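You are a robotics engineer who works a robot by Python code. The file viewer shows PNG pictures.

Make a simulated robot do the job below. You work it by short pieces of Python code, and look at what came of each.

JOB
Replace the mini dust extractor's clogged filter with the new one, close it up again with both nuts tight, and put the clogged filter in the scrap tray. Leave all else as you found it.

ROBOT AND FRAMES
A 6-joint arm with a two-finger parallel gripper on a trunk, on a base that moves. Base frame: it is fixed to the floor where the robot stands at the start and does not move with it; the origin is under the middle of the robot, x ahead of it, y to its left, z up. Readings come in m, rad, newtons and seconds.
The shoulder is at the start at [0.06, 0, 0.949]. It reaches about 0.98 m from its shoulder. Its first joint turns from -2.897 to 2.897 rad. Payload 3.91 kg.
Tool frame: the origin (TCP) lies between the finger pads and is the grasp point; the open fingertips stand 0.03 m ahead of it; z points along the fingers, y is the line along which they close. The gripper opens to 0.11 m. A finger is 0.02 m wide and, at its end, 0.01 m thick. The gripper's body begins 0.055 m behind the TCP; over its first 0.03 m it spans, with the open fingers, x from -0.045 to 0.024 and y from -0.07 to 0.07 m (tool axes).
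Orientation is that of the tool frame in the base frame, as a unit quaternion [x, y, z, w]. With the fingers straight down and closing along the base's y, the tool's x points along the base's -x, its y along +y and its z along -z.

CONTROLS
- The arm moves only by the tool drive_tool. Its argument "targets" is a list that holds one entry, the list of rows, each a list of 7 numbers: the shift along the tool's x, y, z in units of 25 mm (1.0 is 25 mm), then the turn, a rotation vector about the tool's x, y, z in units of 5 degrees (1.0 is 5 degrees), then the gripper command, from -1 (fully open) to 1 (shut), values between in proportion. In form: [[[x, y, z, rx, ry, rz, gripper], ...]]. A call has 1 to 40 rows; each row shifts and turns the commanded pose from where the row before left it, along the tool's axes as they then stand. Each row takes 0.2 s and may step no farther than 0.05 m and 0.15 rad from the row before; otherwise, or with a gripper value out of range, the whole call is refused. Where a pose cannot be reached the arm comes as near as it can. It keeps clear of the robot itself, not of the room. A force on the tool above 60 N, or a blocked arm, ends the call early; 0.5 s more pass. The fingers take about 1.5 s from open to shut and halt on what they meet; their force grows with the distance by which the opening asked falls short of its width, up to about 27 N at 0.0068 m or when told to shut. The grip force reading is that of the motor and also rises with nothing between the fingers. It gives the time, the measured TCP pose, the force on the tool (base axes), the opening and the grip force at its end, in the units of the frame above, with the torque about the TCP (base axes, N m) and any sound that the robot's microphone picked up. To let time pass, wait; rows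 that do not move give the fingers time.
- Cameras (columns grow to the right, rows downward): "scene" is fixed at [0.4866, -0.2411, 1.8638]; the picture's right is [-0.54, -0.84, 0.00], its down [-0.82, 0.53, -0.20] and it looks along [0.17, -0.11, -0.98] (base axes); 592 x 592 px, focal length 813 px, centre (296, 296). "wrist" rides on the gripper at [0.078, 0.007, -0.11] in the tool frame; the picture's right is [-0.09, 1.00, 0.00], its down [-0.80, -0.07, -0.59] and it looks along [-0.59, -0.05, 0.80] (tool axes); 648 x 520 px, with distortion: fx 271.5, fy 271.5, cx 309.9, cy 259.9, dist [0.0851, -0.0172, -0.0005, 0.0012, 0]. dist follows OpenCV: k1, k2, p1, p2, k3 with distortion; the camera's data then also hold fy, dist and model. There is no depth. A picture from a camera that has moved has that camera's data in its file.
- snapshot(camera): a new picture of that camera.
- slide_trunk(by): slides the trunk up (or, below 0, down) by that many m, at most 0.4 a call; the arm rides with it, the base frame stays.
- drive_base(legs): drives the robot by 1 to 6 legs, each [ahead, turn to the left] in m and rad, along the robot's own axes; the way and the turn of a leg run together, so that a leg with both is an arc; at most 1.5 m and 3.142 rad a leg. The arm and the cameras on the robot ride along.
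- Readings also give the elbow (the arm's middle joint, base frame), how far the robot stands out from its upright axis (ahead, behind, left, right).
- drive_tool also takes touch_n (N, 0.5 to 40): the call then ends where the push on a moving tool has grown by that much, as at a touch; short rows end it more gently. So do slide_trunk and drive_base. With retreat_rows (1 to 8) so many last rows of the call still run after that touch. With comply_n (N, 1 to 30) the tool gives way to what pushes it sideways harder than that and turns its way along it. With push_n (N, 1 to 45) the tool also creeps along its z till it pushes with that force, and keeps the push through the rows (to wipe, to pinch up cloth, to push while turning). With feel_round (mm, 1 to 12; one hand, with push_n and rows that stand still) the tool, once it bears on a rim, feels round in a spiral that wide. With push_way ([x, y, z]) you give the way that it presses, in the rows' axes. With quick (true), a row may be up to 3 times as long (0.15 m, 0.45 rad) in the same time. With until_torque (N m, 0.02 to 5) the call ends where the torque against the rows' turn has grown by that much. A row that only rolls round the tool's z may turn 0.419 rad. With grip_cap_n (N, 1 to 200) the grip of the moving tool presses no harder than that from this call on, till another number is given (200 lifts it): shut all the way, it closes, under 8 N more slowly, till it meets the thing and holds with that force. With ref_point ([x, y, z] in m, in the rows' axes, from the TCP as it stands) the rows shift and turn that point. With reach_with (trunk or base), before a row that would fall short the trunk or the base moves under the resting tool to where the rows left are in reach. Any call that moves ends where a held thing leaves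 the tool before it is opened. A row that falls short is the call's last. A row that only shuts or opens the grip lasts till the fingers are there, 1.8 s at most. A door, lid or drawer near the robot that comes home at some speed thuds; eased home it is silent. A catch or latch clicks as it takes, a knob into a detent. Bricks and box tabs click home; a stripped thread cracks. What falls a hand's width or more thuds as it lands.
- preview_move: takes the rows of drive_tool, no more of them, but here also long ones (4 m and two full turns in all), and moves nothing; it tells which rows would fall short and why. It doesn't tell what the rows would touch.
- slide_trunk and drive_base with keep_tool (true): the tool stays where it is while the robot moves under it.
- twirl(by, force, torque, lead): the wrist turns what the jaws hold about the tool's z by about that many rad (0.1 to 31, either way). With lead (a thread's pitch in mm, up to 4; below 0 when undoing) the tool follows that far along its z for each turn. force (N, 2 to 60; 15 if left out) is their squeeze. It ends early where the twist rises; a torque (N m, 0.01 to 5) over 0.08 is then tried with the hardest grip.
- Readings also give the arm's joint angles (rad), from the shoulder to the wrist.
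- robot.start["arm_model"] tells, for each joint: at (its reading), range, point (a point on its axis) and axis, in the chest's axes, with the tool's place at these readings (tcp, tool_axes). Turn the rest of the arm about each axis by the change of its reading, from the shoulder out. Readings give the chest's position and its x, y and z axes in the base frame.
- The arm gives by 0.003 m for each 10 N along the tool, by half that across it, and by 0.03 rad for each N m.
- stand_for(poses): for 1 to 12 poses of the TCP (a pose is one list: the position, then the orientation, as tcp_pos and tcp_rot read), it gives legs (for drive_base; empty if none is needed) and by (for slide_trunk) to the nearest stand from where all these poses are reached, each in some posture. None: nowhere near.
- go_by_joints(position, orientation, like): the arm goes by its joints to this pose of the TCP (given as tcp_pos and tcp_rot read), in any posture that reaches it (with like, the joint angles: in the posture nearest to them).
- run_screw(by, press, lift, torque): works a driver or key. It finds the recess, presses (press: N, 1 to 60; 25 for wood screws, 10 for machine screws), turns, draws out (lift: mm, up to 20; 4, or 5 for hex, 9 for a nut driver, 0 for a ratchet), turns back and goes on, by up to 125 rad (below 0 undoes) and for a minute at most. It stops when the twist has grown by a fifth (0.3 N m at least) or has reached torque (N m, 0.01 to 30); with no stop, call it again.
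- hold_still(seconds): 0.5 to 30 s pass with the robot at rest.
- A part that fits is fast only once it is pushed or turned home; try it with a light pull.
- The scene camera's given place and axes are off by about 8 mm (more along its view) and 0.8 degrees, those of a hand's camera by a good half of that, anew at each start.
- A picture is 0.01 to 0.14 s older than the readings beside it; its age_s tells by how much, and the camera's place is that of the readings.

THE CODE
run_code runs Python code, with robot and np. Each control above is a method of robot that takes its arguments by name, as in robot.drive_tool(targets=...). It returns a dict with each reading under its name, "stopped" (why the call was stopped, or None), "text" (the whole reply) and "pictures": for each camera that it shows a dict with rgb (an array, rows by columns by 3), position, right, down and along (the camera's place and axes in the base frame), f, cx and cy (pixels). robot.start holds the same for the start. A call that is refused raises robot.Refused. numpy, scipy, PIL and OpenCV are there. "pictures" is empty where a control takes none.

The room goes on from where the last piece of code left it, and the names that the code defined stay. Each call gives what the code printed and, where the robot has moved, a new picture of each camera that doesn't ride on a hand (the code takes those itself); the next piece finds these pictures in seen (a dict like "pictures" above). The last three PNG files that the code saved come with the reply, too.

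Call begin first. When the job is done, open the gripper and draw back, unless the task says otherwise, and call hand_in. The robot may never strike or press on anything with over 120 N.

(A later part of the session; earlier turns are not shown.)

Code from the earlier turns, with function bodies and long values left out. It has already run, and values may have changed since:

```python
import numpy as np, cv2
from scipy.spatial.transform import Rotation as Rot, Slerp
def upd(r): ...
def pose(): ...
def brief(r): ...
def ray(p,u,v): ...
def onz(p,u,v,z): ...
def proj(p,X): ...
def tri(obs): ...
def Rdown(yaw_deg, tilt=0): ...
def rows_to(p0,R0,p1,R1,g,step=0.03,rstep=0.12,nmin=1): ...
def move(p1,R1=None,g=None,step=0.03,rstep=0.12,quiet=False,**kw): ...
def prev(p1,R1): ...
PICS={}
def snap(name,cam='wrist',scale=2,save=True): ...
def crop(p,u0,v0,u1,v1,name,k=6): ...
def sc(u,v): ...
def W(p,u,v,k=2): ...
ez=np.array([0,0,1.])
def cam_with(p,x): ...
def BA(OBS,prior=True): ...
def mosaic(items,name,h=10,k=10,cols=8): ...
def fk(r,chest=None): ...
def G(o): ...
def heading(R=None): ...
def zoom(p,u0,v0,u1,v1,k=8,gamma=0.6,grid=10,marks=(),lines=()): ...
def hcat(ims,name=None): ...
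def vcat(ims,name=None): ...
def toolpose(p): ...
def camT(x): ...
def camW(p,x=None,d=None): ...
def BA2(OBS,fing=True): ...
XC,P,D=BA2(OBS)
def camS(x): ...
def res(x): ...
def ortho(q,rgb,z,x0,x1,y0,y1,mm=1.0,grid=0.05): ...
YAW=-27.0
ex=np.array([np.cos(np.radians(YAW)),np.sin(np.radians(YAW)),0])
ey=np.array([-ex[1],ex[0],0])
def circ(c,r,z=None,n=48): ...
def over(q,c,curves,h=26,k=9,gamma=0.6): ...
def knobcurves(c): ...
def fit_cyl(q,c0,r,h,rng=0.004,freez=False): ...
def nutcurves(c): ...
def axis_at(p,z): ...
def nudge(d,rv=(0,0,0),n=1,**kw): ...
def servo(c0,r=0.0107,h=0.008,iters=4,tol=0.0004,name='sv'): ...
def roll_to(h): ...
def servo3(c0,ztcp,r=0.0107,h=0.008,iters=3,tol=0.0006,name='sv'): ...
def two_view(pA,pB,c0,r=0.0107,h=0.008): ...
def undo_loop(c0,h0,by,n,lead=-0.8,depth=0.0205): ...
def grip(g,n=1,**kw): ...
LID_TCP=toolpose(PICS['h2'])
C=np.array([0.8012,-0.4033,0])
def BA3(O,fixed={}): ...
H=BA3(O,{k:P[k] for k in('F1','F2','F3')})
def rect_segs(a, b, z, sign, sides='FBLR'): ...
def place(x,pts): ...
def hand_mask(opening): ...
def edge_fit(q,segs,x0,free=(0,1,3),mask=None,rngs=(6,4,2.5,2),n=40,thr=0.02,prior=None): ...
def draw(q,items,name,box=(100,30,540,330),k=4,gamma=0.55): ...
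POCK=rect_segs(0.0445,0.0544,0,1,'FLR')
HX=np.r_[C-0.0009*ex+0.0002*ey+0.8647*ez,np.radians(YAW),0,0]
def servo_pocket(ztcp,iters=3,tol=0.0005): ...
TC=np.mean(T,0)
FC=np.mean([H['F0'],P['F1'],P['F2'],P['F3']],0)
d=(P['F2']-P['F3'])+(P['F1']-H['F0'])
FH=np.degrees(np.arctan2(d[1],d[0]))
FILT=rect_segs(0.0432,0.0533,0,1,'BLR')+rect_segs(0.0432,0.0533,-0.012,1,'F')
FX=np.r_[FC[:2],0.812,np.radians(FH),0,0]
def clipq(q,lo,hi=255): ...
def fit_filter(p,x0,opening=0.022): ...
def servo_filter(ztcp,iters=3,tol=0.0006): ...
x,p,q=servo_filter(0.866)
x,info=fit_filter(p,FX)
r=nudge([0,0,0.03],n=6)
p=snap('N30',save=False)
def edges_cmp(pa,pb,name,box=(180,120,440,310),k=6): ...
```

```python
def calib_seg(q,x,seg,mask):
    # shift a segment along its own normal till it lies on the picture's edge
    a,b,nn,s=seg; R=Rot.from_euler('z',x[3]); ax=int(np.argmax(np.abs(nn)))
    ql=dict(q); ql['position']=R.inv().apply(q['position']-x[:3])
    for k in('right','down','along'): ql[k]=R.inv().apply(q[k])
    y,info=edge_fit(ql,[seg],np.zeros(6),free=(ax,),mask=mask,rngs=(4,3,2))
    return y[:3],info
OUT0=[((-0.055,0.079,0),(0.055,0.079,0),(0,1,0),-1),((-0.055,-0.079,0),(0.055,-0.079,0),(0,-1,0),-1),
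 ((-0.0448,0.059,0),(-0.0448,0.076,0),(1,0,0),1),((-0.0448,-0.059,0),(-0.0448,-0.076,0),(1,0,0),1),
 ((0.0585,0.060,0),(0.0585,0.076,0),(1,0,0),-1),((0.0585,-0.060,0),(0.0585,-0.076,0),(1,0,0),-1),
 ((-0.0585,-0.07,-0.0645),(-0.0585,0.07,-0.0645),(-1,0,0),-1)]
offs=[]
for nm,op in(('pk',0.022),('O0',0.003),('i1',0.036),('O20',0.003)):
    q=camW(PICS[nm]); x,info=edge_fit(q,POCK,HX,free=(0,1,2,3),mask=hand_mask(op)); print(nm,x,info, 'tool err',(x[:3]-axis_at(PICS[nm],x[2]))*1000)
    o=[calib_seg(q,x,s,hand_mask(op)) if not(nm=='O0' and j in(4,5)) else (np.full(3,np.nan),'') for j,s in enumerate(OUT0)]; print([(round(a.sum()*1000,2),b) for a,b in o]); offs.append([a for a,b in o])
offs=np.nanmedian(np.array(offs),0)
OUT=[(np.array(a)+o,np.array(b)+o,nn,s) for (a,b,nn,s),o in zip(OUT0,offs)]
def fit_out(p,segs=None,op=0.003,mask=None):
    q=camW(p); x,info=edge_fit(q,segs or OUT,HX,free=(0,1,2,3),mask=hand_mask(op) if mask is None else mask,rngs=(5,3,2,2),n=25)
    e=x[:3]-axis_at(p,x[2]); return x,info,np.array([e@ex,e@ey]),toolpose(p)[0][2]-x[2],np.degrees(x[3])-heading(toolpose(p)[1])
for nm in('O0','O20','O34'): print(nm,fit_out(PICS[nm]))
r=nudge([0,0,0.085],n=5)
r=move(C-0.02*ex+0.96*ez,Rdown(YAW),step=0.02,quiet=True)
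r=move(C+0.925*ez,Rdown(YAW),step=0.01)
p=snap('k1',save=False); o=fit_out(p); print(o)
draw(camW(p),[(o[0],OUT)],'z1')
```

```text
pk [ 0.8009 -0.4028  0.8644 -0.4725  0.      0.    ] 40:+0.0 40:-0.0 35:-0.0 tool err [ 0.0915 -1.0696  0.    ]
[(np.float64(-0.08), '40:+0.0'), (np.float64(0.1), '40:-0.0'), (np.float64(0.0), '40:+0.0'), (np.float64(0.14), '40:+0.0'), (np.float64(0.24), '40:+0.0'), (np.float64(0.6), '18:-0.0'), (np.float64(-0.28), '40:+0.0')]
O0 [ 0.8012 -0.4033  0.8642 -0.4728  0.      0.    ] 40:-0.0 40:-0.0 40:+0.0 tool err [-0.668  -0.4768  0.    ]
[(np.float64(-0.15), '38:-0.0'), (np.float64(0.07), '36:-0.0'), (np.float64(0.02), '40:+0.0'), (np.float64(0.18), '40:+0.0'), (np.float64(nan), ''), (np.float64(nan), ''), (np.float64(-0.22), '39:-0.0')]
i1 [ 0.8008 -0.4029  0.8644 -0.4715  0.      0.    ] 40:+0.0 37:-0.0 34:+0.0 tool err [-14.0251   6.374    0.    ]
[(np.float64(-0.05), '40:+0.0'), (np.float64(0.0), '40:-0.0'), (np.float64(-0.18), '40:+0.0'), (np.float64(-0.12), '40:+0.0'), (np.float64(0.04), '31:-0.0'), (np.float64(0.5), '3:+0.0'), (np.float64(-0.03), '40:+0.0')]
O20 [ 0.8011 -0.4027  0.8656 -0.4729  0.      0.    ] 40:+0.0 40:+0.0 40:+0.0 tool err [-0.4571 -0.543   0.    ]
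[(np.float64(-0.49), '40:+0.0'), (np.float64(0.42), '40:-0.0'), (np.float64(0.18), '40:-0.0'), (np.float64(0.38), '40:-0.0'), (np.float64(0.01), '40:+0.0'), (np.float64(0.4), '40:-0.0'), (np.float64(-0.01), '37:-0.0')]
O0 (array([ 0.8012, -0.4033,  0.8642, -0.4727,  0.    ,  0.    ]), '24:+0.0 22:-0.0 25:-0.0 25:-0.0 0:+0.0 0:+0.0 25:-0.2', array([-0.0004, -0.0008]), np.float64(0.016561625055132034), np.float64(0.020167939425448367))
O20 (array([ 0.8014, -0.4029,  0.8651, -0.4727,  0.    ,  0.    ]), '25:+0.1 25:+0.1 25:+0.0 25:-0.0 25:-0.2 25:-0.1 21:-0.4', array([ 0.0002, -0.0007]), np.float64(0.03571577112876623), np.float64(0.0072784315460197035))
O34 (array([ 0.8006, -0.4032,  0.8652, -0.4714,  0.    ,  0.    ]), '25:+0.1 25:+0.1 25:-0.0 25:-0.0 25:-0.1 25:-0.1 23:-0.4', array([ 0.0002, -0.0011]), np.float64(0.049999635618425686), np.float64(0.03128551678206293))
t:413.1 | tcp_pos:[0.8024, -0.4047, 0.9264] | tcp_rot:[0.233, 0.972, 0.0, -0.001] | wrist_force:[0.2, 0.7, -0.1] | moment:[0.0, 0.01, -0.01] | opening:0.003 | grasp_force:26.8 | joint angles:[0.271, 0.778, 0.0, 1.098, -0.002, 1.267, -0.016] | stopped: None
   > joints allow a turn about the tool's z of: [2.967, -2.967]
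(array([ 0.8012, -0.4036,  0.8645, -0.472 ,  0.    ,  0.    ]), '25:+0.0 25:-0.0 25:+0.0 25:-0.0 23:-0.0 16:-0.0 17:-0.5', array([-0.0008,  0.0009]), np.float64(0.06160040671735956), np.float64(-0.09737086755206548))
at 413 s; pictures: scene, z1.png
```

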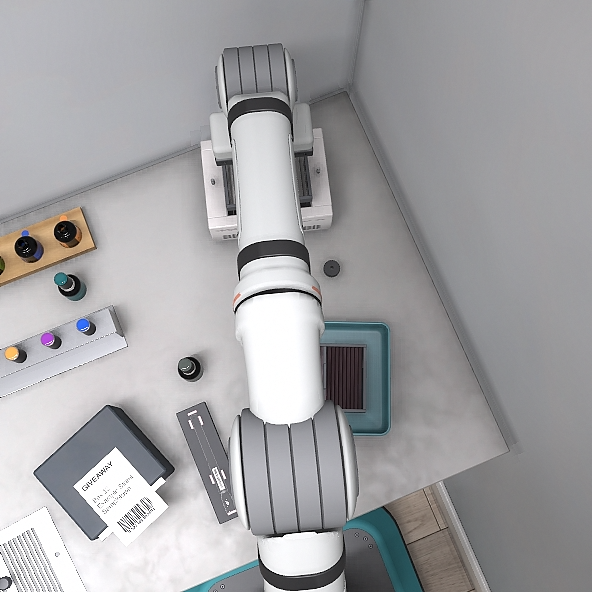

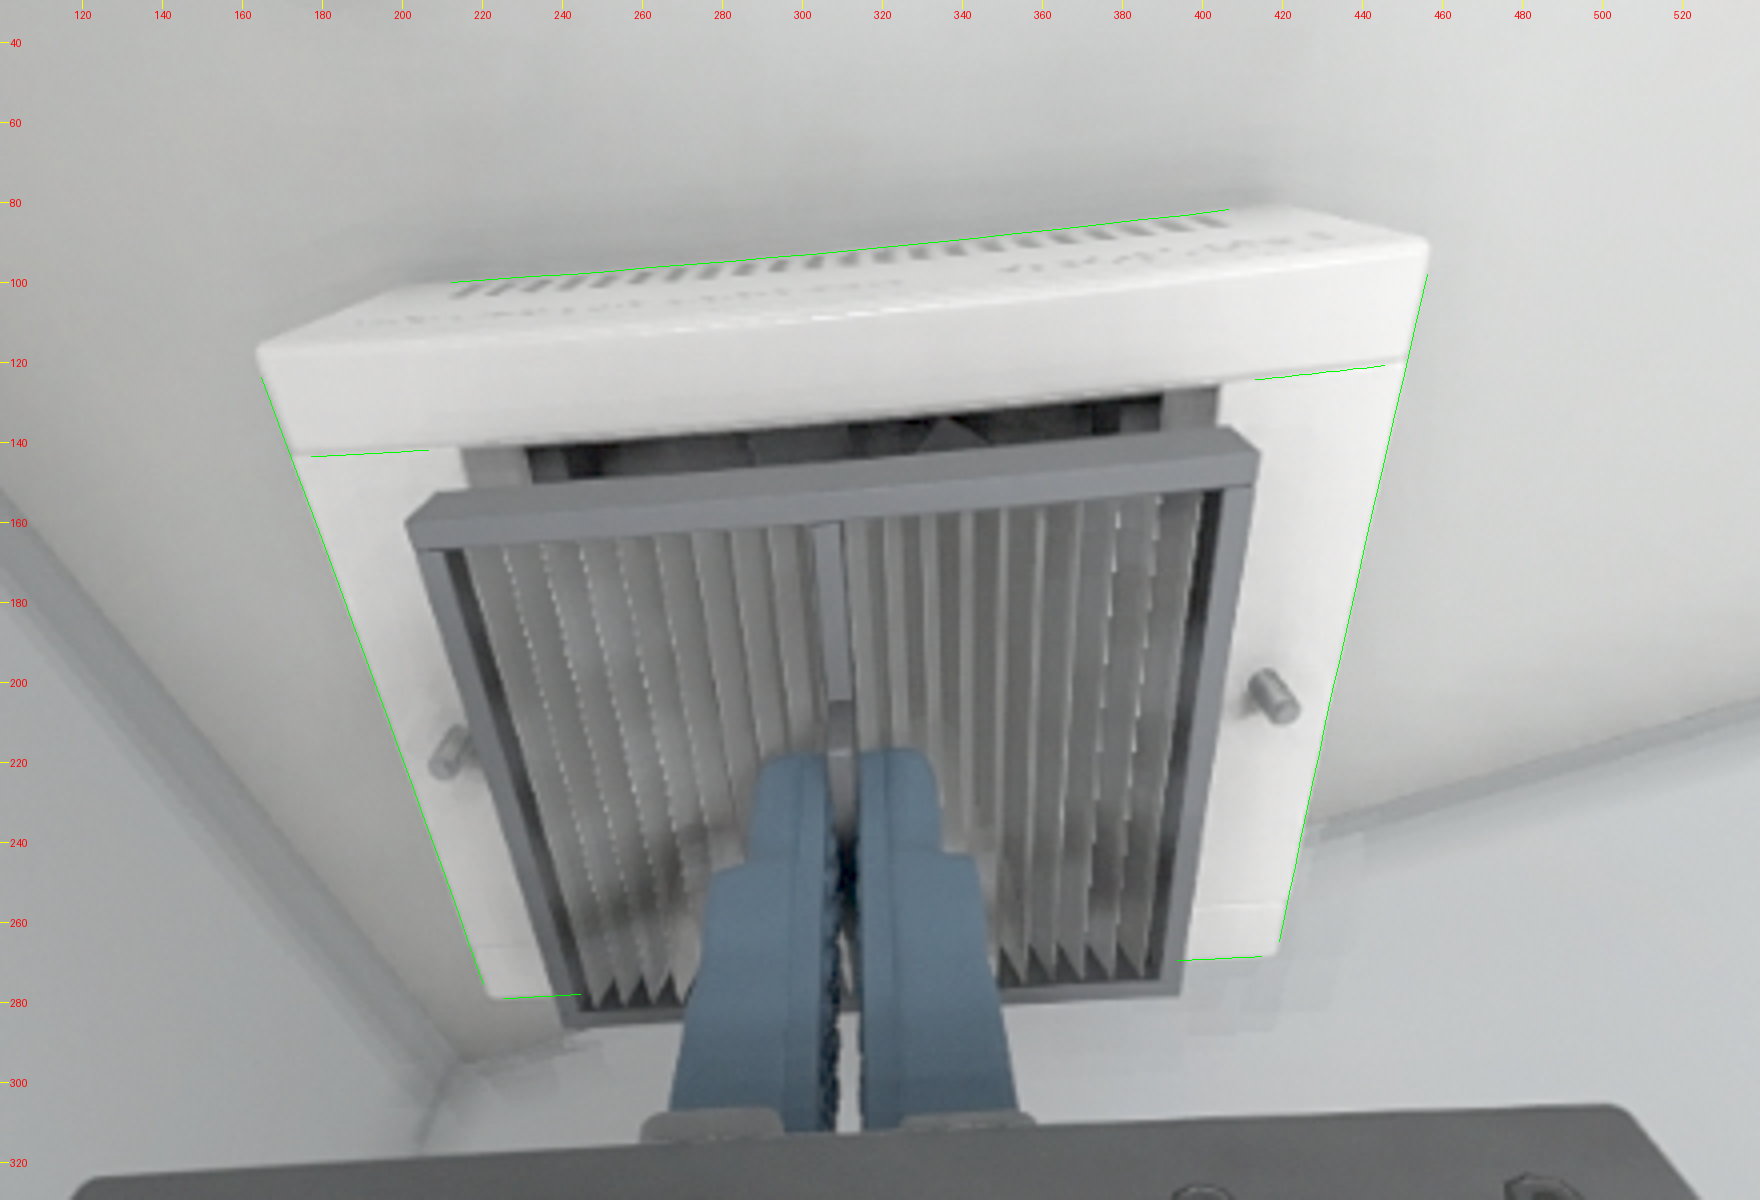

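```python
def servo_out(tgt,hz,iters=5,tol=0.0005,dyaw=0.0,segs=None,mask=None):
    for i in range(iters+1):
        p=snap('sv',save=False); x,info,e,h,dy=fit_out(p,segs,mask=mask); e=e-tgt; dy-=dyaw
        print('  ',info,'err mm',(e*1000).round(2),'h %.4f'%h,'yaw %.2f'%dy)
        if (np.abs(e).max()<tol and abs(h-hz)<0.0015 and abs(dy)<0.25) or i==iters: break
        nudge((e[0]*ex+e[1]*ey)*0.7+(hz-h)*0.9*ez,(0,0,np.radians(dy)),n=2)
    return x,p,e,h
x,p,e,h=servo_out(np.array([-0.0002,-0.0003]),0.0495)
r=nudge([0,0,-0.012],n=12,touch_n=2.0); brief(r)
p=snap('k2',save=False); o=fit_out(p); print(o)
draw(camW(p),[(o[0],OUT)],'z1')
```

```text
25:-0.0 25:+0.0 25:-0.0 25:-0.0 23:-0.0 16:-0.1 16:-0.4 err mm [-0.65  1.2 ] h 0.0616 yaw -0.10
   25:+0.1 25:+0.1 25:-0.0 25:+0.0 25:+0.0 25:-0.1 22:-0.4 err mm [0.07 0.89] h 0.0497 yaw -0.08
   25:-0.0 25:+0.0 25:-0.0 25:-0.0 25:-0.0 25:-0.1 19:-0.5 err mm [-0.03  0.92] h 0.0498 yaw -0.07
   25:-0.0 25:+0.0 25:+0.0 25:-0.0 25:-0.1 25:-0.0 22:-0.5 err mm [ 0.49 -0.37] h 0.0501 yaw 0.43
   25:+0.0 25:-0.0 25:-0.1 25:-0.1 25:+0.0 25:-0.0 20:-0.6 err mm [ 0.12 -0.4 ] h 0.0493 yaw -0.05
t:418.5 | tcp_pos:[0.803, -0.4028, 0.9029] | tcp_rot:[0.233, 0.972, -0.001, -0.002] | wrist_force:[-0.7, -0.3, 0.7] | moment:[-0.06, 0.02, -0.02] | opening:0.003 | grasp_force:27.0 | joint angles:[0.267, 0.794, 0.0, 1.136, -0.002, 1.213, -0.012] | stopped: None
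   > joints allow a turn about the tool's z of: [2.967, -2.967]
(array([ 0.8009, -0.4034,  0.8647, -0.4722,  0.    ,  0.    ]), '25:+0.0 25:-0.0 25:+0.0 25:-0.1 25:-0.0 25:-0.1 20:-0.5', array([-0.0003, -0.0009]), np.float64(0.03815277417925411), np.float64(-0.06354441944461442))
at 419 s; pictures: scene, z1.png
```

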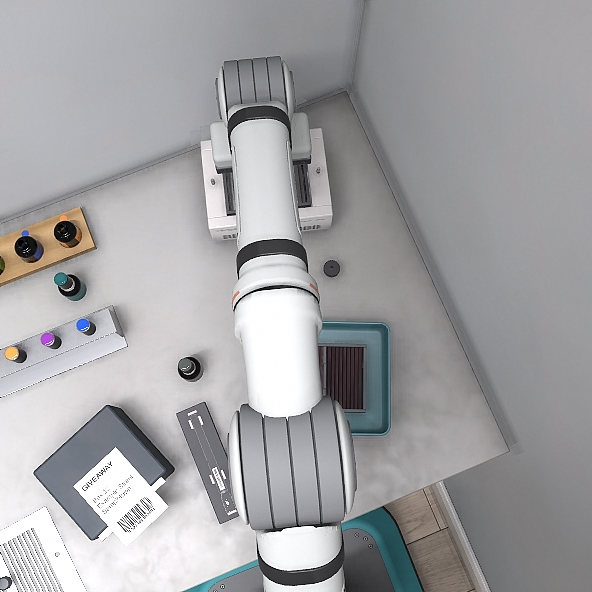

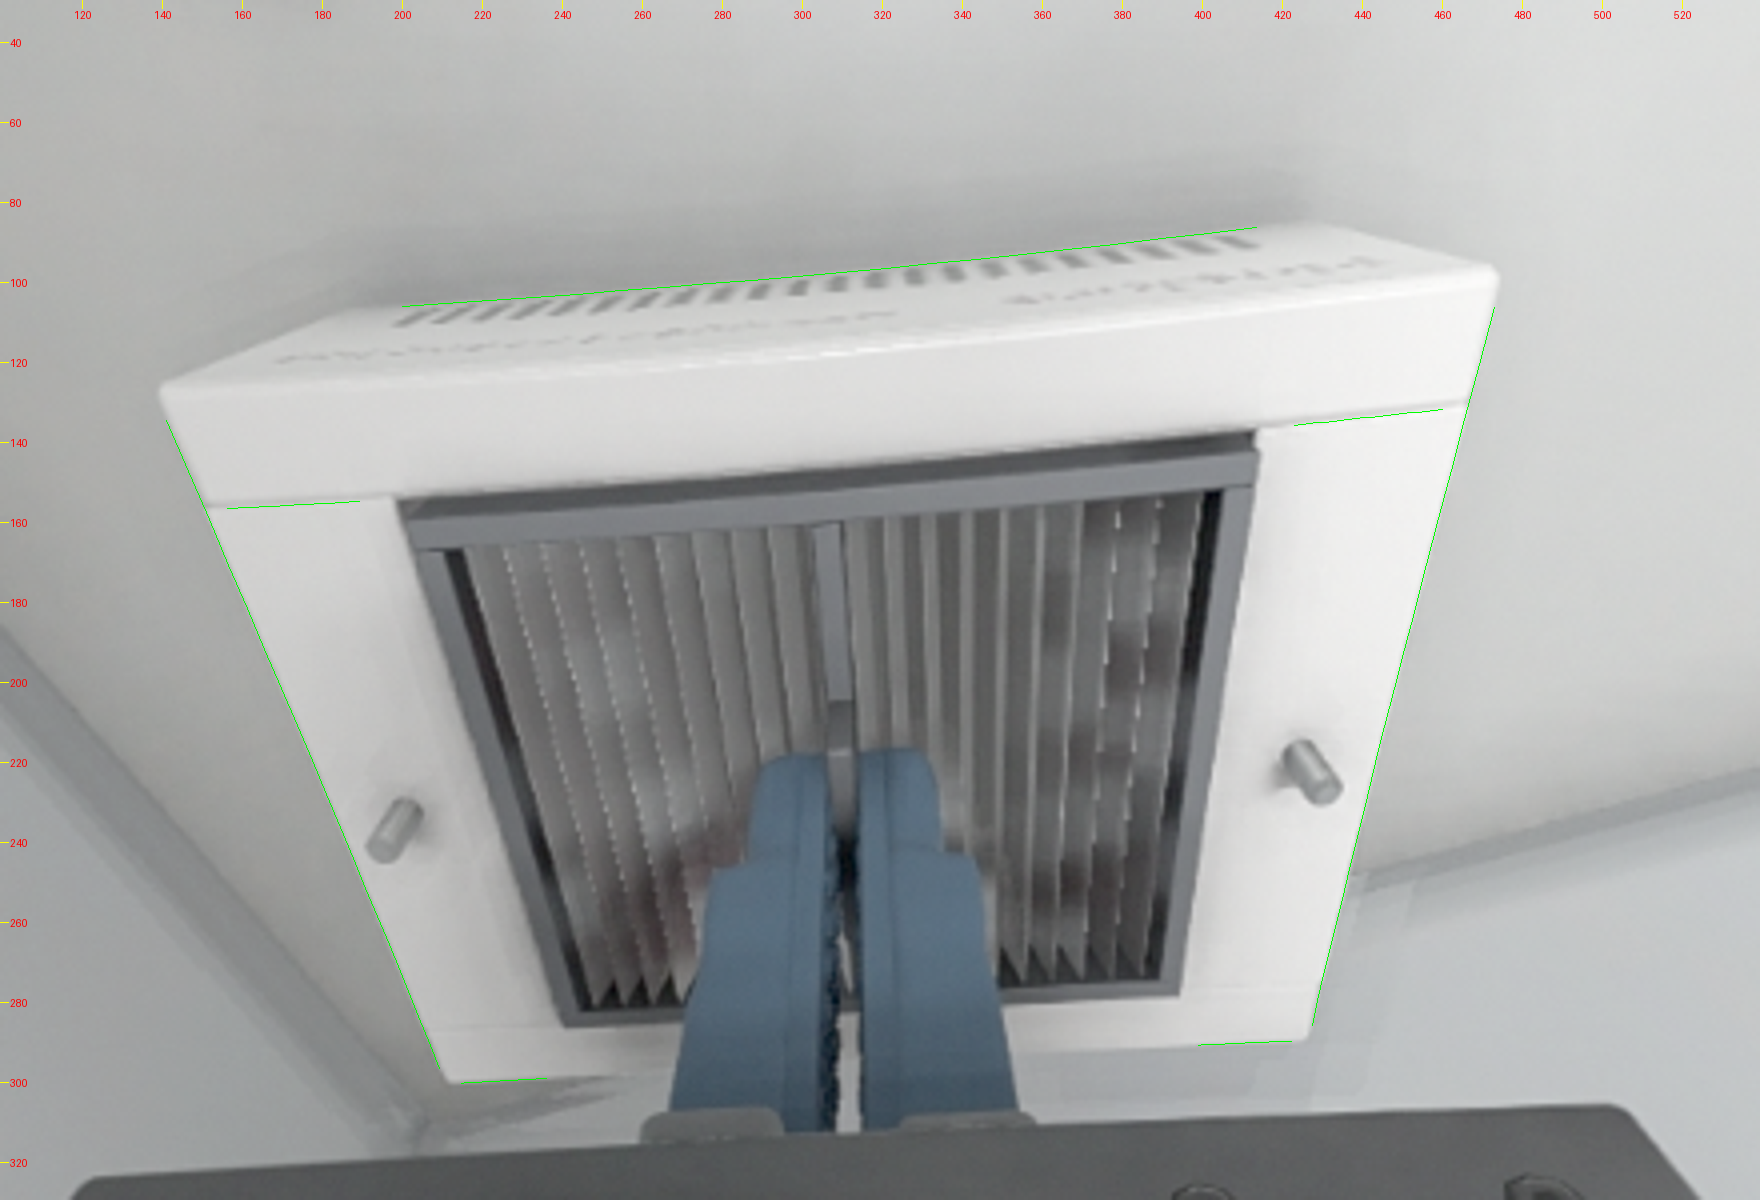

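```python
r=nudge(-0.0004*ey+[0,0,-0.026],n=26,touch_n=3.0); brief(r)
p=snap('k3',save=False); o=fit_out(p); print(o)
edges_cmp(PICS['O0'],p,'z1',box=(100,80,520,320),k=4)
```

```text
t:424.0 | tcp_pos:[0.8022, -0.4028, 0.8801] | tcp_rot:[0.233, 0.972, -0.001, -0.002] | wrist_force:[0.2, -0.1, 1.9] | moment:[0.02, -0.04, 0.0] | opening:0.003 | grasp_force:26.7 | joint angles:[0.267, 0.813, 0.0, 1.161, -0.002, 1.169, -0.012] | stopped: stopped in row 25: the force on the tool changed by as much as was asked; the commanded pose now lies on the row's line, as far along as the tool got
   > joints allow a turn about the tool's z of: [2.967, -2.967]
   > stopped in row 25: the force on the tool changed by as much as was asked; the commanded pose now lies on the row's line, as far along as the tool got
(array([ 0.8009, -0.403 ,  0.8637, -0.4716,  0.    ,  0.    ]), '24:+0.0 23:+0.0 25:-0.0 25:-0.1 0:+0.0 0:+0.0 24:-0.3', array([-0.0008, -0.0009]), np.float64(0.016389398795340848), np.float64(-0.06097203670899276))
at 424 s; pictures: scene, z1.png
```

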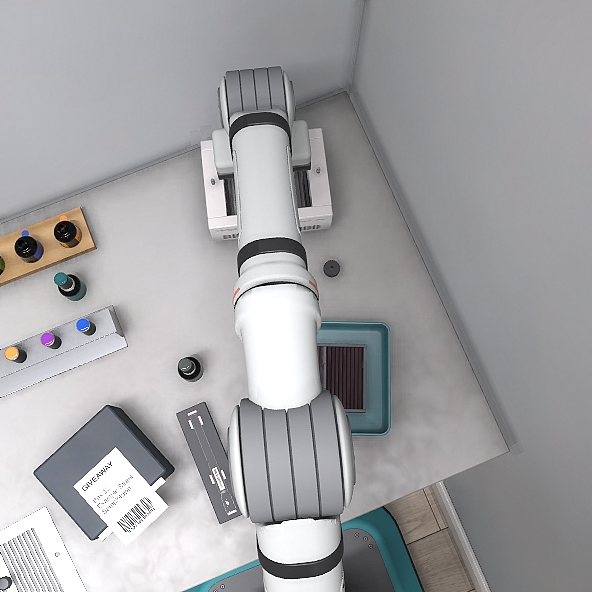

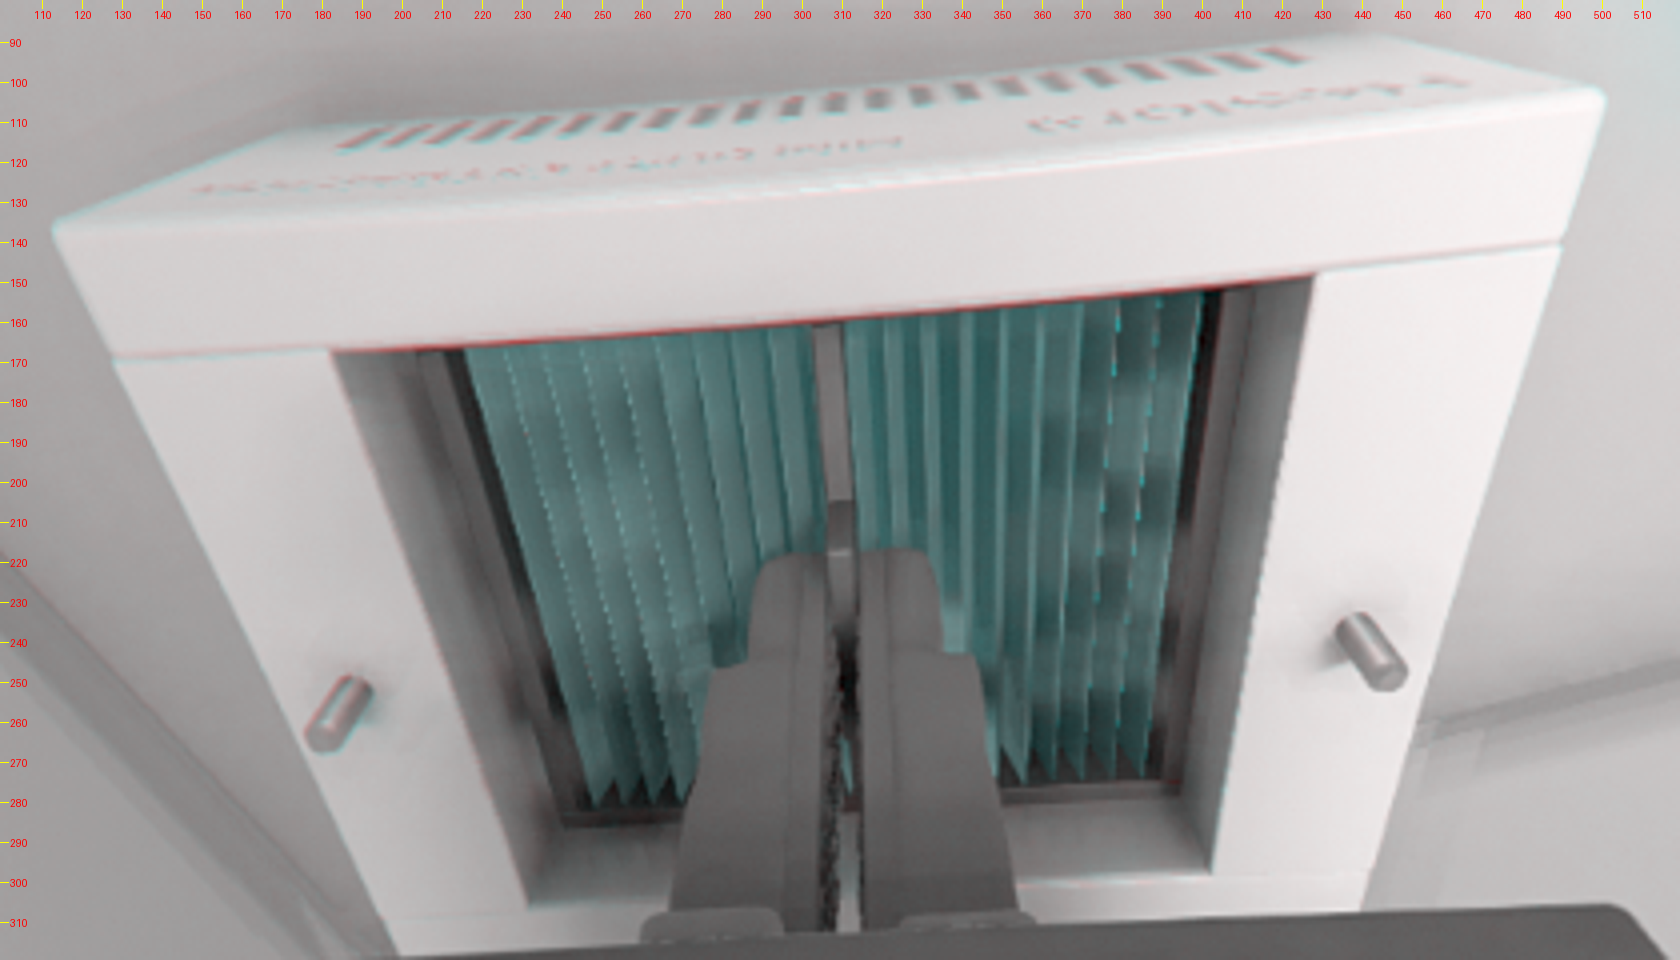

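```python
r=grip(G(0.022),2); brief(r)
r=nudge([0,0,0.045],n=5); snap('k4')
move(C-0.04*ex+1.0*ez,Rdown(YAW),g=G(0.036),quiet=True)
LP=LID_TCP[0]*[1,1,0]
move(LP+1.0*ez,Rdown(-4.9),quiet=True)
move(LP+0.855*ez,Rdown(-4.9),step=0.02,quiet=True)
KP=LP+0.8167*ez
LID=rect_segs(0.0585,0.079,0,0,'FBLR')
LX=np.r_[LP[:2],0.8015,np.radians(-4.9),0,0]
for nm,op in(('h2',0.015),('h3',0.036),('h4',0.036)):
    x,info=edge_fit(camW(PICS[nm]),LID,LX,free=(0,1,2,3),mask=hand_mask(op),rngs=(4,3,2,2)); print(nm,x,info,(x[:3]-axis_at(PICS[nm],x[2]))*1000,toolpose(PICS[nm])[0][2]-x[2],np.degrees(x[3])-heading(toolpose(PICS[nm])[1]))
p=snap('m1',save=False); x,info=edge_fit(camW(p),LID,LX,free=(0,1,2,3),mask=hand_mask(0.036),rngs=(5,3,2,2)); print(x,info,(x[:3]-axis_at(p,x[2]))*1000)
draw(camW(p),[(x,LID)],'z1')
```

```text
t:425.0 | tcp_pos:[0.8018, -0.4026, 0.8795] | tcp_rot:[0.233, 0.972, -0.001, -0.002] | wrist_force:[-0.4, 0.2, -0.2] | moment:[0.02, 0.02, 0.01] | opening:0.0218 | grasp_force:0.0 | joint angles:[0.267, 0.812, 0.0, 1.166, -0.002, 1.166, -0.012] | stopped: None
   > mean force: [-0.32, -0.22, 0.18]
   > joints allow a turn about the tool's z of: [2.967, -2.967]
h2 [ 0.5554  0.1429  0.8014 -0.0794  0.      0.    ] 40:-0.0 13:-0.9 37:+0.1 40:-0.0 [-0.8503  0.0765  0.    ] 0.03237687080533991 0.3325152727072629
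h3 [ 0.5555  0.142   0.8017 -0.0793  0.      0.    ] 40:-0.1 14:-0.9 39:+0.1 38:-0.0 [-0.3689  0.8927  0.    ] 0.03218656092288852 0.3396201791485405
h4 [ 0.5563  0.1432  0.8027 -0.0792  0.      0.    ] 40:-0.0 13:-0.8 38:+0.1 34:+0.1 [-0.2774 -0.2512  0.    ] 0.061877818663317985 0.3304411613197926
[ 0.5558  0.1435  0.8028 -0.0797  0.      0.    ] 40:-0.1 14:-0.8 38:+0.1 34:+0.0 [ 2.3883 -1.1879  0.    ]
at 434 s; pictures: scene, k4.png, z1.png
```

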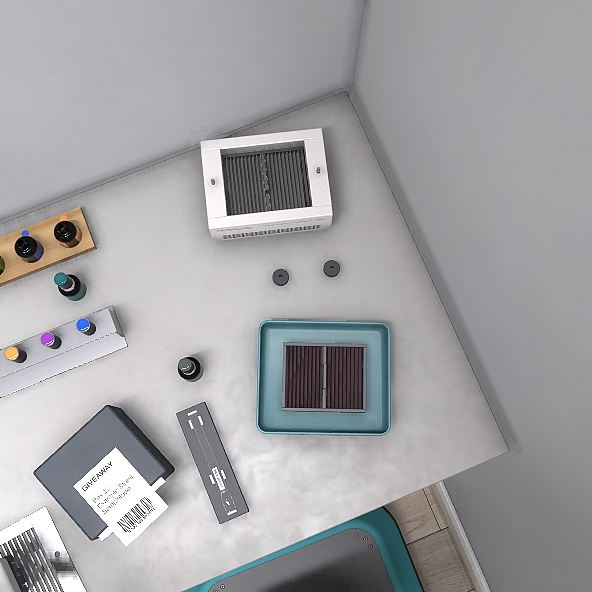

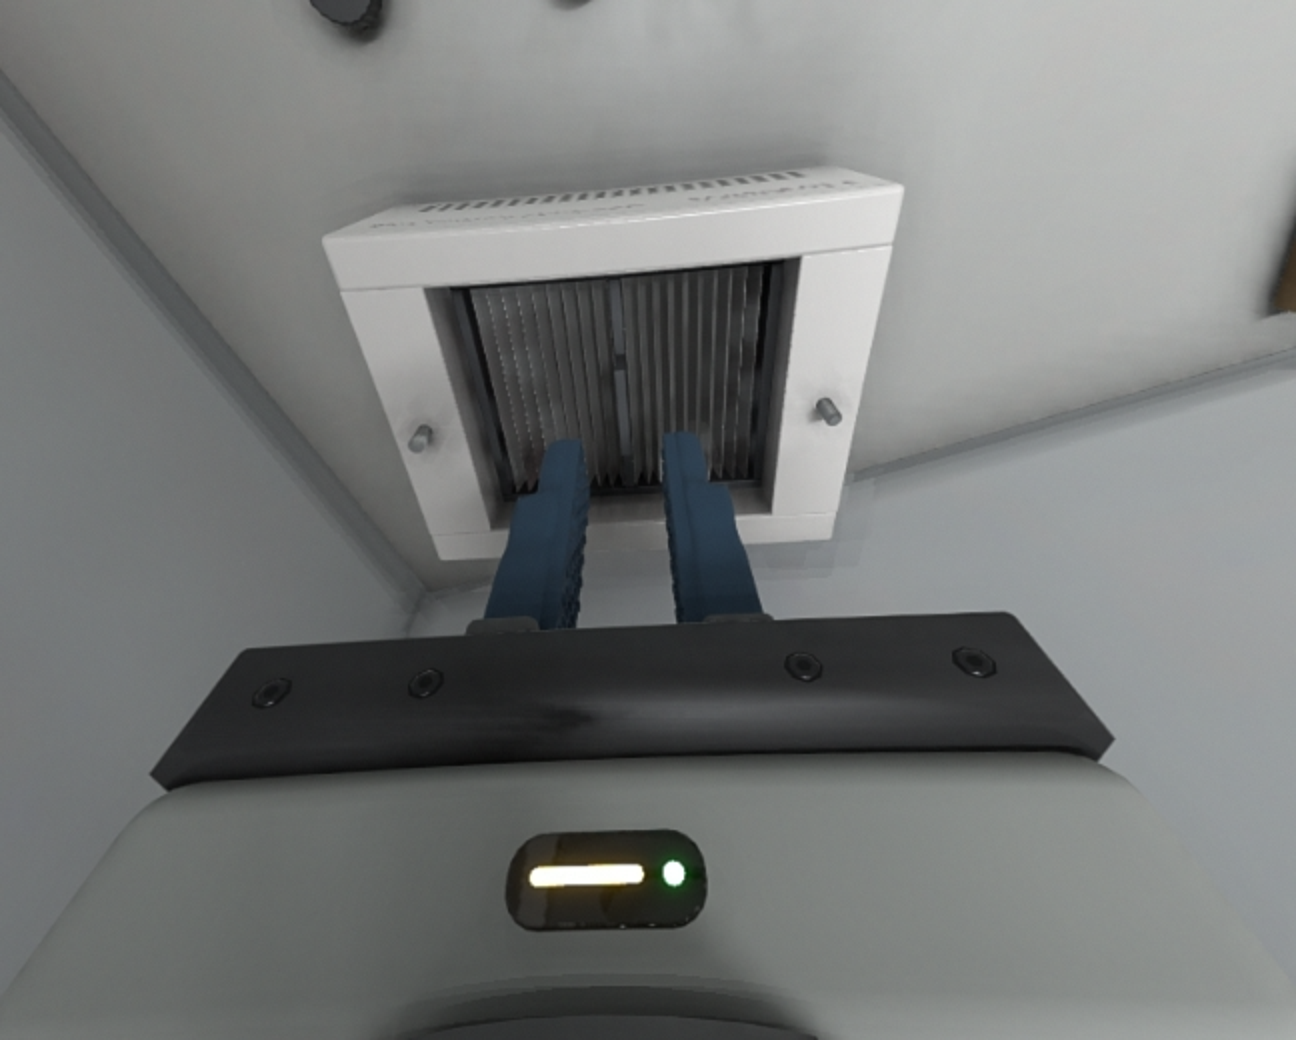

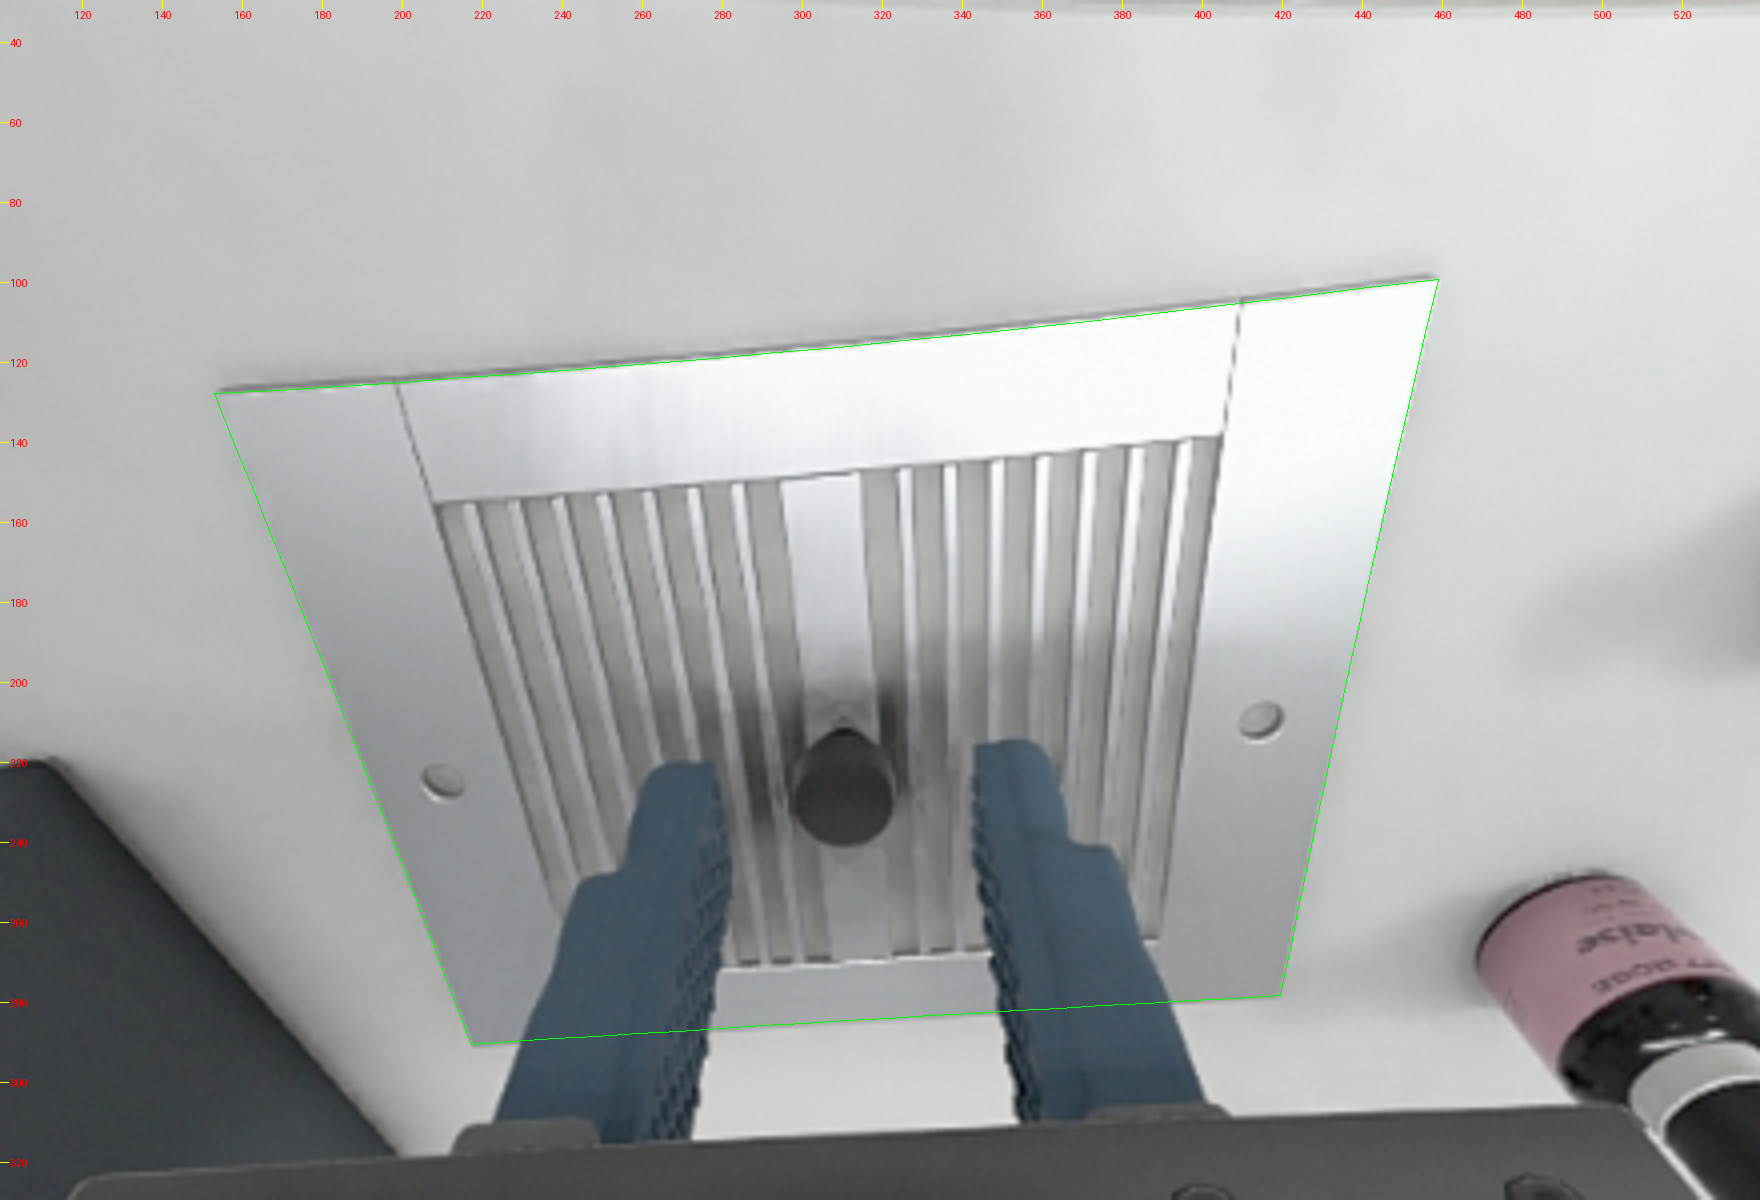

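```python
def lid_rel(p,op,x0):
    x,info=edge_fit(camW(p),LID,x0,free=(0,1,2,3),mask=hand_mask(op),rngs=(5,3,2,2)); tp,R=toolpose(p)
    return x,R.inv().apply(x[:3]-tp),np.degrees(x[3])-heading(R),info
_,REL0,YAW0,_=lid_rel(PICS['h2'],0.015,LX); print(REL0,YAW0)
LX=x.copy()
for i,hz in enumerate([0.008,0,0,0,0]):
    x,rel,dy,info=lid_rel(p,0.036,LX); e=toolpose(p)[1].apply(rel-REL0)+[0,0,hz]; print((e*1000).round(2),dy-YAW0,info)
    if i>0 and np.abs(e).max()<0.0006: break
    nudge(e*(0.8 if i>1 else 1),(0,0,np.radians(dy-YAW0)),n=4,touch_n=4); p=snap('m1',save=False)
r=grip(1.0,1,grip_cap_n=200); r=grip(1.0,3); brief(r)
r=nudge([0,0,0.02],n=5); brief(r)
p=snap('m2',save=False); tp,R=toolpose(p)
print(lid_rel(p,0.015,np.r_[tp+R.apply(REL0),np.radians(heading(R)+YAW0),0,0]))
edges_cmp(PICS['h1'],p,'z1',box=(100,80,520,320),k=4)
```

```text
[0.0009 0.     0.0324] 0.33251527358378397
[  3.15  -1.12 -12.29] -0.1417329061872925 40:-0.1 14:-0.8 38:+0.1 34:+0.0
[-1.48 -1.29 -7.72] 0.3512634250288338 40:-0.1 14:-0.8 38:+0.1 40:+0.1
[ 0.52  0.13 -0.2 ] -0.1831779803612701 40:-0.1 13:-0.9 37:+0.1 39:+0.0
t:437.8 | tcp_pos:[0.5562, 0.1426, 0.8337] | tcp_rot:[0.041, 0.999, 0.004, -0.003] | wrist_force:[-0.2, -0.1, 0.3] | moment:[0.0, 0.0, -0.03] | opening:0.0147 | grasp_force:26.9 | joint angles:[-0.801, 0.337, 0.0, 2.166, 0.014, 0.637, 0.656] | stopped: None
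   > mean force: [0.1, -0.18, 0.29]
   > joints allow a turn about the tool's z of: [2.269, -3.665]
t:439.2 | tcp_pos:[0.5553, 0.1417, 0.855] | tcp_rot:[0.041, 0.999, 0.005, -0.003] | wrist_force:[0.5, 0.5, -0.8] | moment:[-0.01, -0.02, -0.01] | opening:0.0147 | grasp_force:27.0 | joint angles:[-0.799, 0.295, 0.0, 2.154, 0.014, 0.691, 0.654] | stopped: None
   > joints allow a turn about the tool's z of: [2.269, -3.665]
(array([ 0.5543,  0.1416,  0.8227, -0.0811,  0.    ,  0.    ]), array([0.0009, 0.    , 0.0324]), np.float64(0.050709967787431864), '40:-0.1 12:-1.1 37:+0.0 35:+0.1')
at 439 s; pictures: scene, z1.png
```

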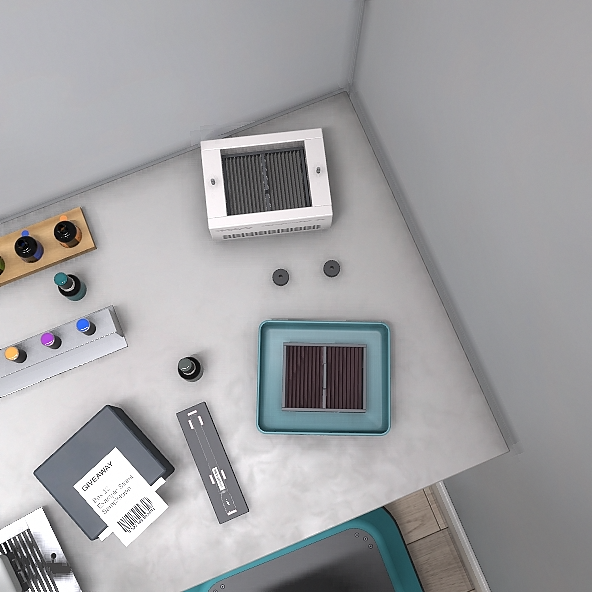

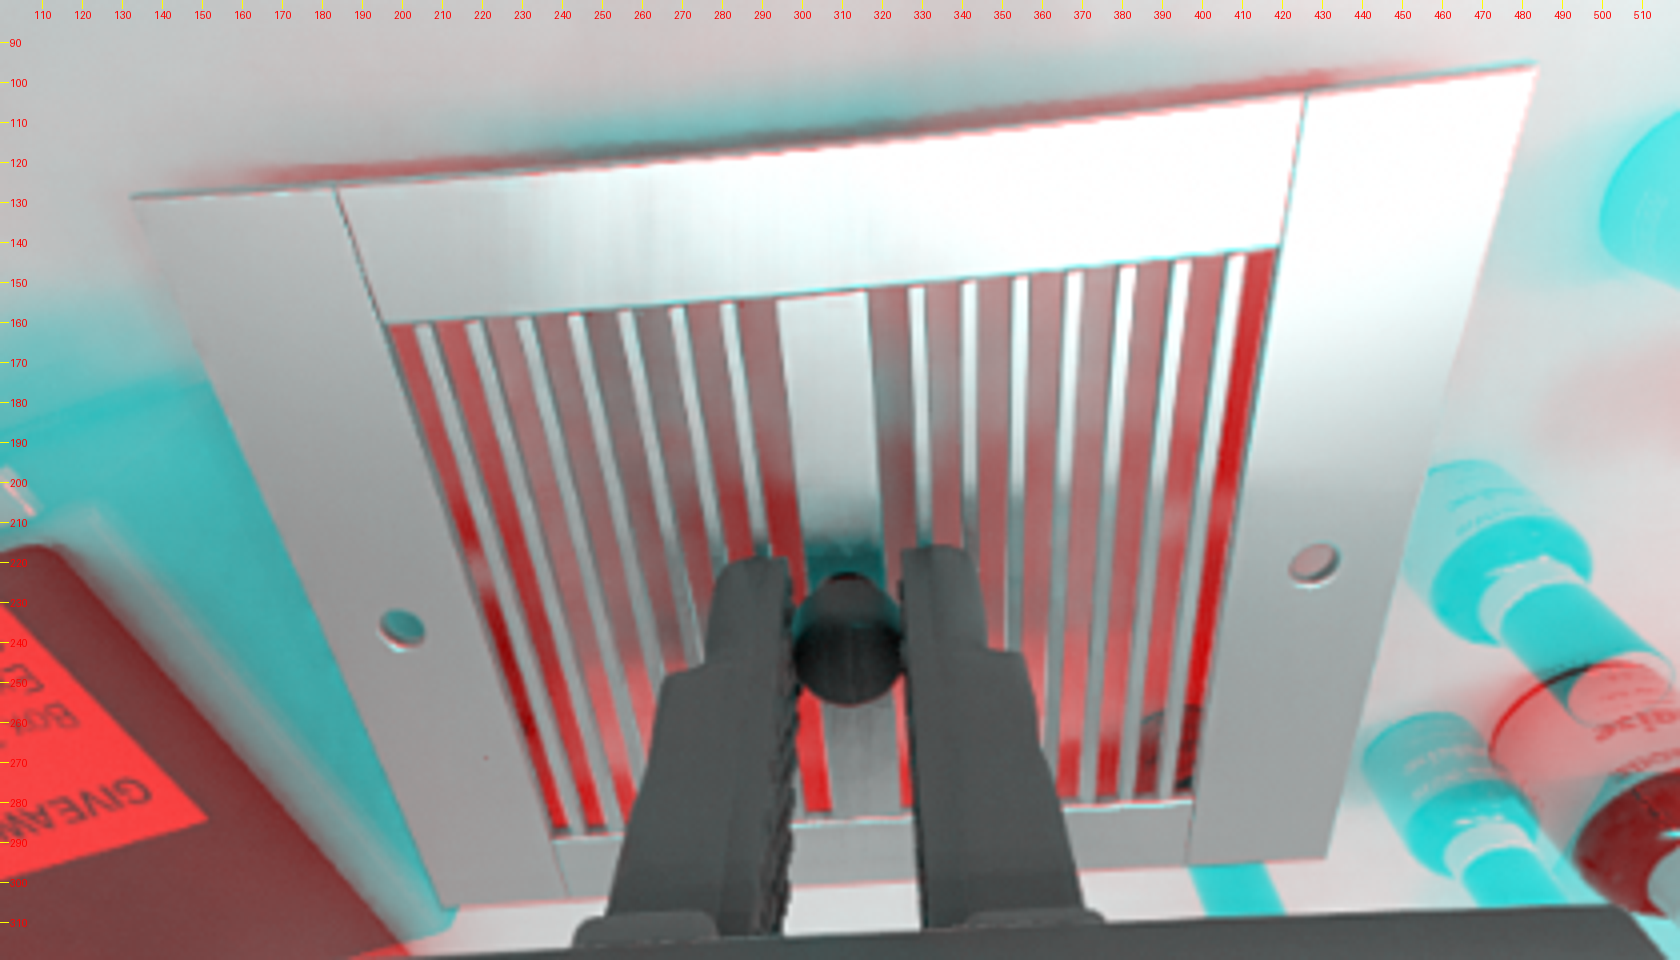

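```python
FR0=[((-0.0580,0.0785,-0.014),(-0.0580,0.0785,-0.060),(0,1,0),-1),((-0.0580,-0.0785,-0.014),(-0.0580,-0.0785,-0.060),(0,-1,0),-1)]
def calib_vert(q,x,seg):
    return calib_seg(q,x,seg,None)
oo=[]
for nm in('O34','k1','k2','pk','k4'):
    x=fit_out(PICS[nm],op=0.022)[0]; o=[calib_vert(camW(PICS[nm]),x,s) for s in FR0+[OUT[6]]]; print(nm,[(round(a.sum()*1000,2),b) for a,b in o]); oo.append([a for a,b in o])
oo=np.median(np.array(oo),0)
FRONT=[(np.array(a)+o,np.array(b)+o,nn,s) for (a,b,nn,s),o in zip(FR0+[OUT[6]],oo)]
def fit_front(p):
    q=camW(p); x,info=edge_fit(q,FRONT,HX,free=(0,1,2,3),rngs=(3,2,1.5,1.5),n=40,prior=np.array([1,1,0.0003,1,1,1]))
    e=x[:3]-axis_at(p,x[2]); return x,info,np.array([e@ex,e@ey]),toolpose(p)[0][2]-x[2],np.degrees(x[3])-heading(toolpose(p)[1])
for nm in('O34','k1','k2','pk','k4'): print(nm,fit_front(PICS[nm])[1:],'\n    ',fit_out(PICS[nm],op=0.022)[2:])
for nm in('L_open','L0','L6','L13','L30'):
    p=PICS[nm]; tp,R=toolpose(p); print(nm,fit_front(p)[1:],'\n     lid',lid_rel(p,0.015,np.r_[tp+R.apply(REL0),np.radians(heading(R)+YAW0),0,0])[1:])
r=move(LP+1.0*ez,Rdown(-4.9),step=0.02,quiet=True)
r=move([0.75,-0.378,1.0],Rdown(YAW),step=0.025,quiet=True)
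r=move(C-0.005*ex+0.95*ez,Rdown(YAW),step=0.015,quiet=True)
r=move(C+0.925*ez,Rdown(YAW),step=0.01)
p=snap('n1',save=False); o=fit_front(p); print(o)
draw(camW(p),[(o[0],FRONT)],'z1')
```

```text
O34 [(np.float64(2.22), '40:-0.0'), (np.float64(-2.77), '40:+0.0'), (np.float64(-0.21), '37:+0.0')]
k1 [(np.float64(2.55), '40:+0.0'), (np.float64(-2.8), '40:-0.0'), (np.float64(2.27), '39:-0.0')]
k2 [(np.float64(2.38), '40:-0.0'), (np.float64(-2.92), '40:+0.0'), (np.float64(-0.23), '35:+0.0')]
pk [(np.float64(2.13), '40:+0.0'), (np.float64(-2.55), '40:+0.0'), (np.float64(-0.12), '40:+0.0')]
k4 [(np.float64(2.58), '40:-0.0'), (np.float64(-3.34), '40:+0.0'), (np.float64(2.12), '36:+0.0')]
O34 ('40:-0.0 40:+0.0 40:-0.1', array([ 0.0002, -0.0011]), np.float64(0.050537463645658365), np.float64(0.010254125945717618)) 
     (array([ 0.0002, -0.0011]), np.float64(0.05002908054068822), np.float64(0.024865095857673936))
k1 ('40:-0.0 40:+0.0 35:-0.3', array([-0.0009,  0.0007]), np.float64(0.061473015111461526), np.float64(-0.033775306419748574)) 
     (array([-0.0008,  0.0009]), np.float64(0.06162098521234216), np.float64(-0.10434119726836144))
k2 ('40:-0.0 40:-0.0 35:-0.2', array([-0.0003, -0.0013]), np.float64(0.03821336129106245), np.float64(-0.0054649191645488315)) 
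     (array([-0.0003, -0.0009]), np.float64(0.038162459021709894), np.float64(-0.06918889143697271))
pk ('40:+0.0 40:-0.0 39:-0.1', array([ 0.0006, -0.0011]), np.float64(0.035266782862110824), np.float64(0.05368769526891626)) 
     (array([ 0.0005, -0.0009]), np.float64(0.035381560051581995), np.float64(0.008020389097243452))
k4 ('40:+0.0 40:+0.0 34:-0.4', array([-0.0001, -0.0023]), np.float64(0.06205450454457517), np.float64(0.1389832067130321)) 
     (array([ 0.0001, -0.0014]), np.float64(0.06203226478009882), np.float64(-0.05774289482693362))
L_open ('40:+0.0 40:+0.0 40:-0.2', array([-0.0006,  0.0003]), np.float64(0.03569297193365639), np.float64(0.29141167721413197)) 
     lid (array([0.0015, 0.0004, 0.0325]), np.float64(0.2538761618350307), '40:+0.0 13:-1.6 40:+0.0 26:+0.0')
L0 ('40:+0.0 40:+0.0 40:-0.2', array([-0.0008,  0.0002]), np.float64(0.035481673454032636), np.float64(0.3147371250205353)) 
     lid (array([ 0.0014, -0.0001,  0.0324]), np.float64(0.11672899452174335), '40:-0.1 15:-1.4 40:+0.0 26:+0.1')
L6 ('40:+0.0 40:-0.0 39:-0.1', array([-0.0008, -0.0003]), np.float64(0.04150353087293246), np.float64(0.34149166154195143)) 
     lid (array([ 0.0015, -0.0001,  0.0323]), np.float64(0.12455235945900611), '40:-0.1 13:-1.4 39:+0.0 20:+0.1')
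L13 ('40:+0.0 40:-0.0 38:-0.2', array([-0.0002, -0.0005]), np.float64(0.049054159932667374), np.float64(0.38931565215699493)) 
     lid (array([ 0.0013, -0.0002,  0.0323]), np.float64(0.21524896959988382), '40:-0.1 13:-1.2 39:-0.0 13:+0.1')
L30 ('40:+0.0 40:+0.0 38:-0.2', array([-0.001 , -0.0001]), np.float64(0.06578393559752405), np.float64(0.38902723131962347)) 
     lid (array([ 0.0012, -0.0001,  0.0323]), np.float64(0.29697176339114506), '40:-0.2 12:-1.2 38:+0.0 11:+0.1')
t:448.9 | tcp_pos:[0.8001, -0.4028, 0.9235] | tcp_rot:[0.234, 0.972, -0.001, -0.002] | wrist_force:[1.2, 0.3, -1.1] | moment:[-0.03, -0.01, 0.0] | opening:0.0147 | grasp_force:26.8 | joint angles:[0.267, 0.775, 0.0, 1.112, -0.003, 1.257, -0.012] | stopped: None
   > joints allow a turn about the tool's z of: [2.967, -2.967]
(array([ 0.8004, -0.4038,  0.8646, -0.4717,  0.    ,  0.    ]), '40:+0.0 40:+0.0 39:-0.2', array([ 0.0007, -0.001 ]), np.float64(0.059196876912239516), np.float64(0.04039335208756256))
at 449 s; pictures: scene, z1.png
```

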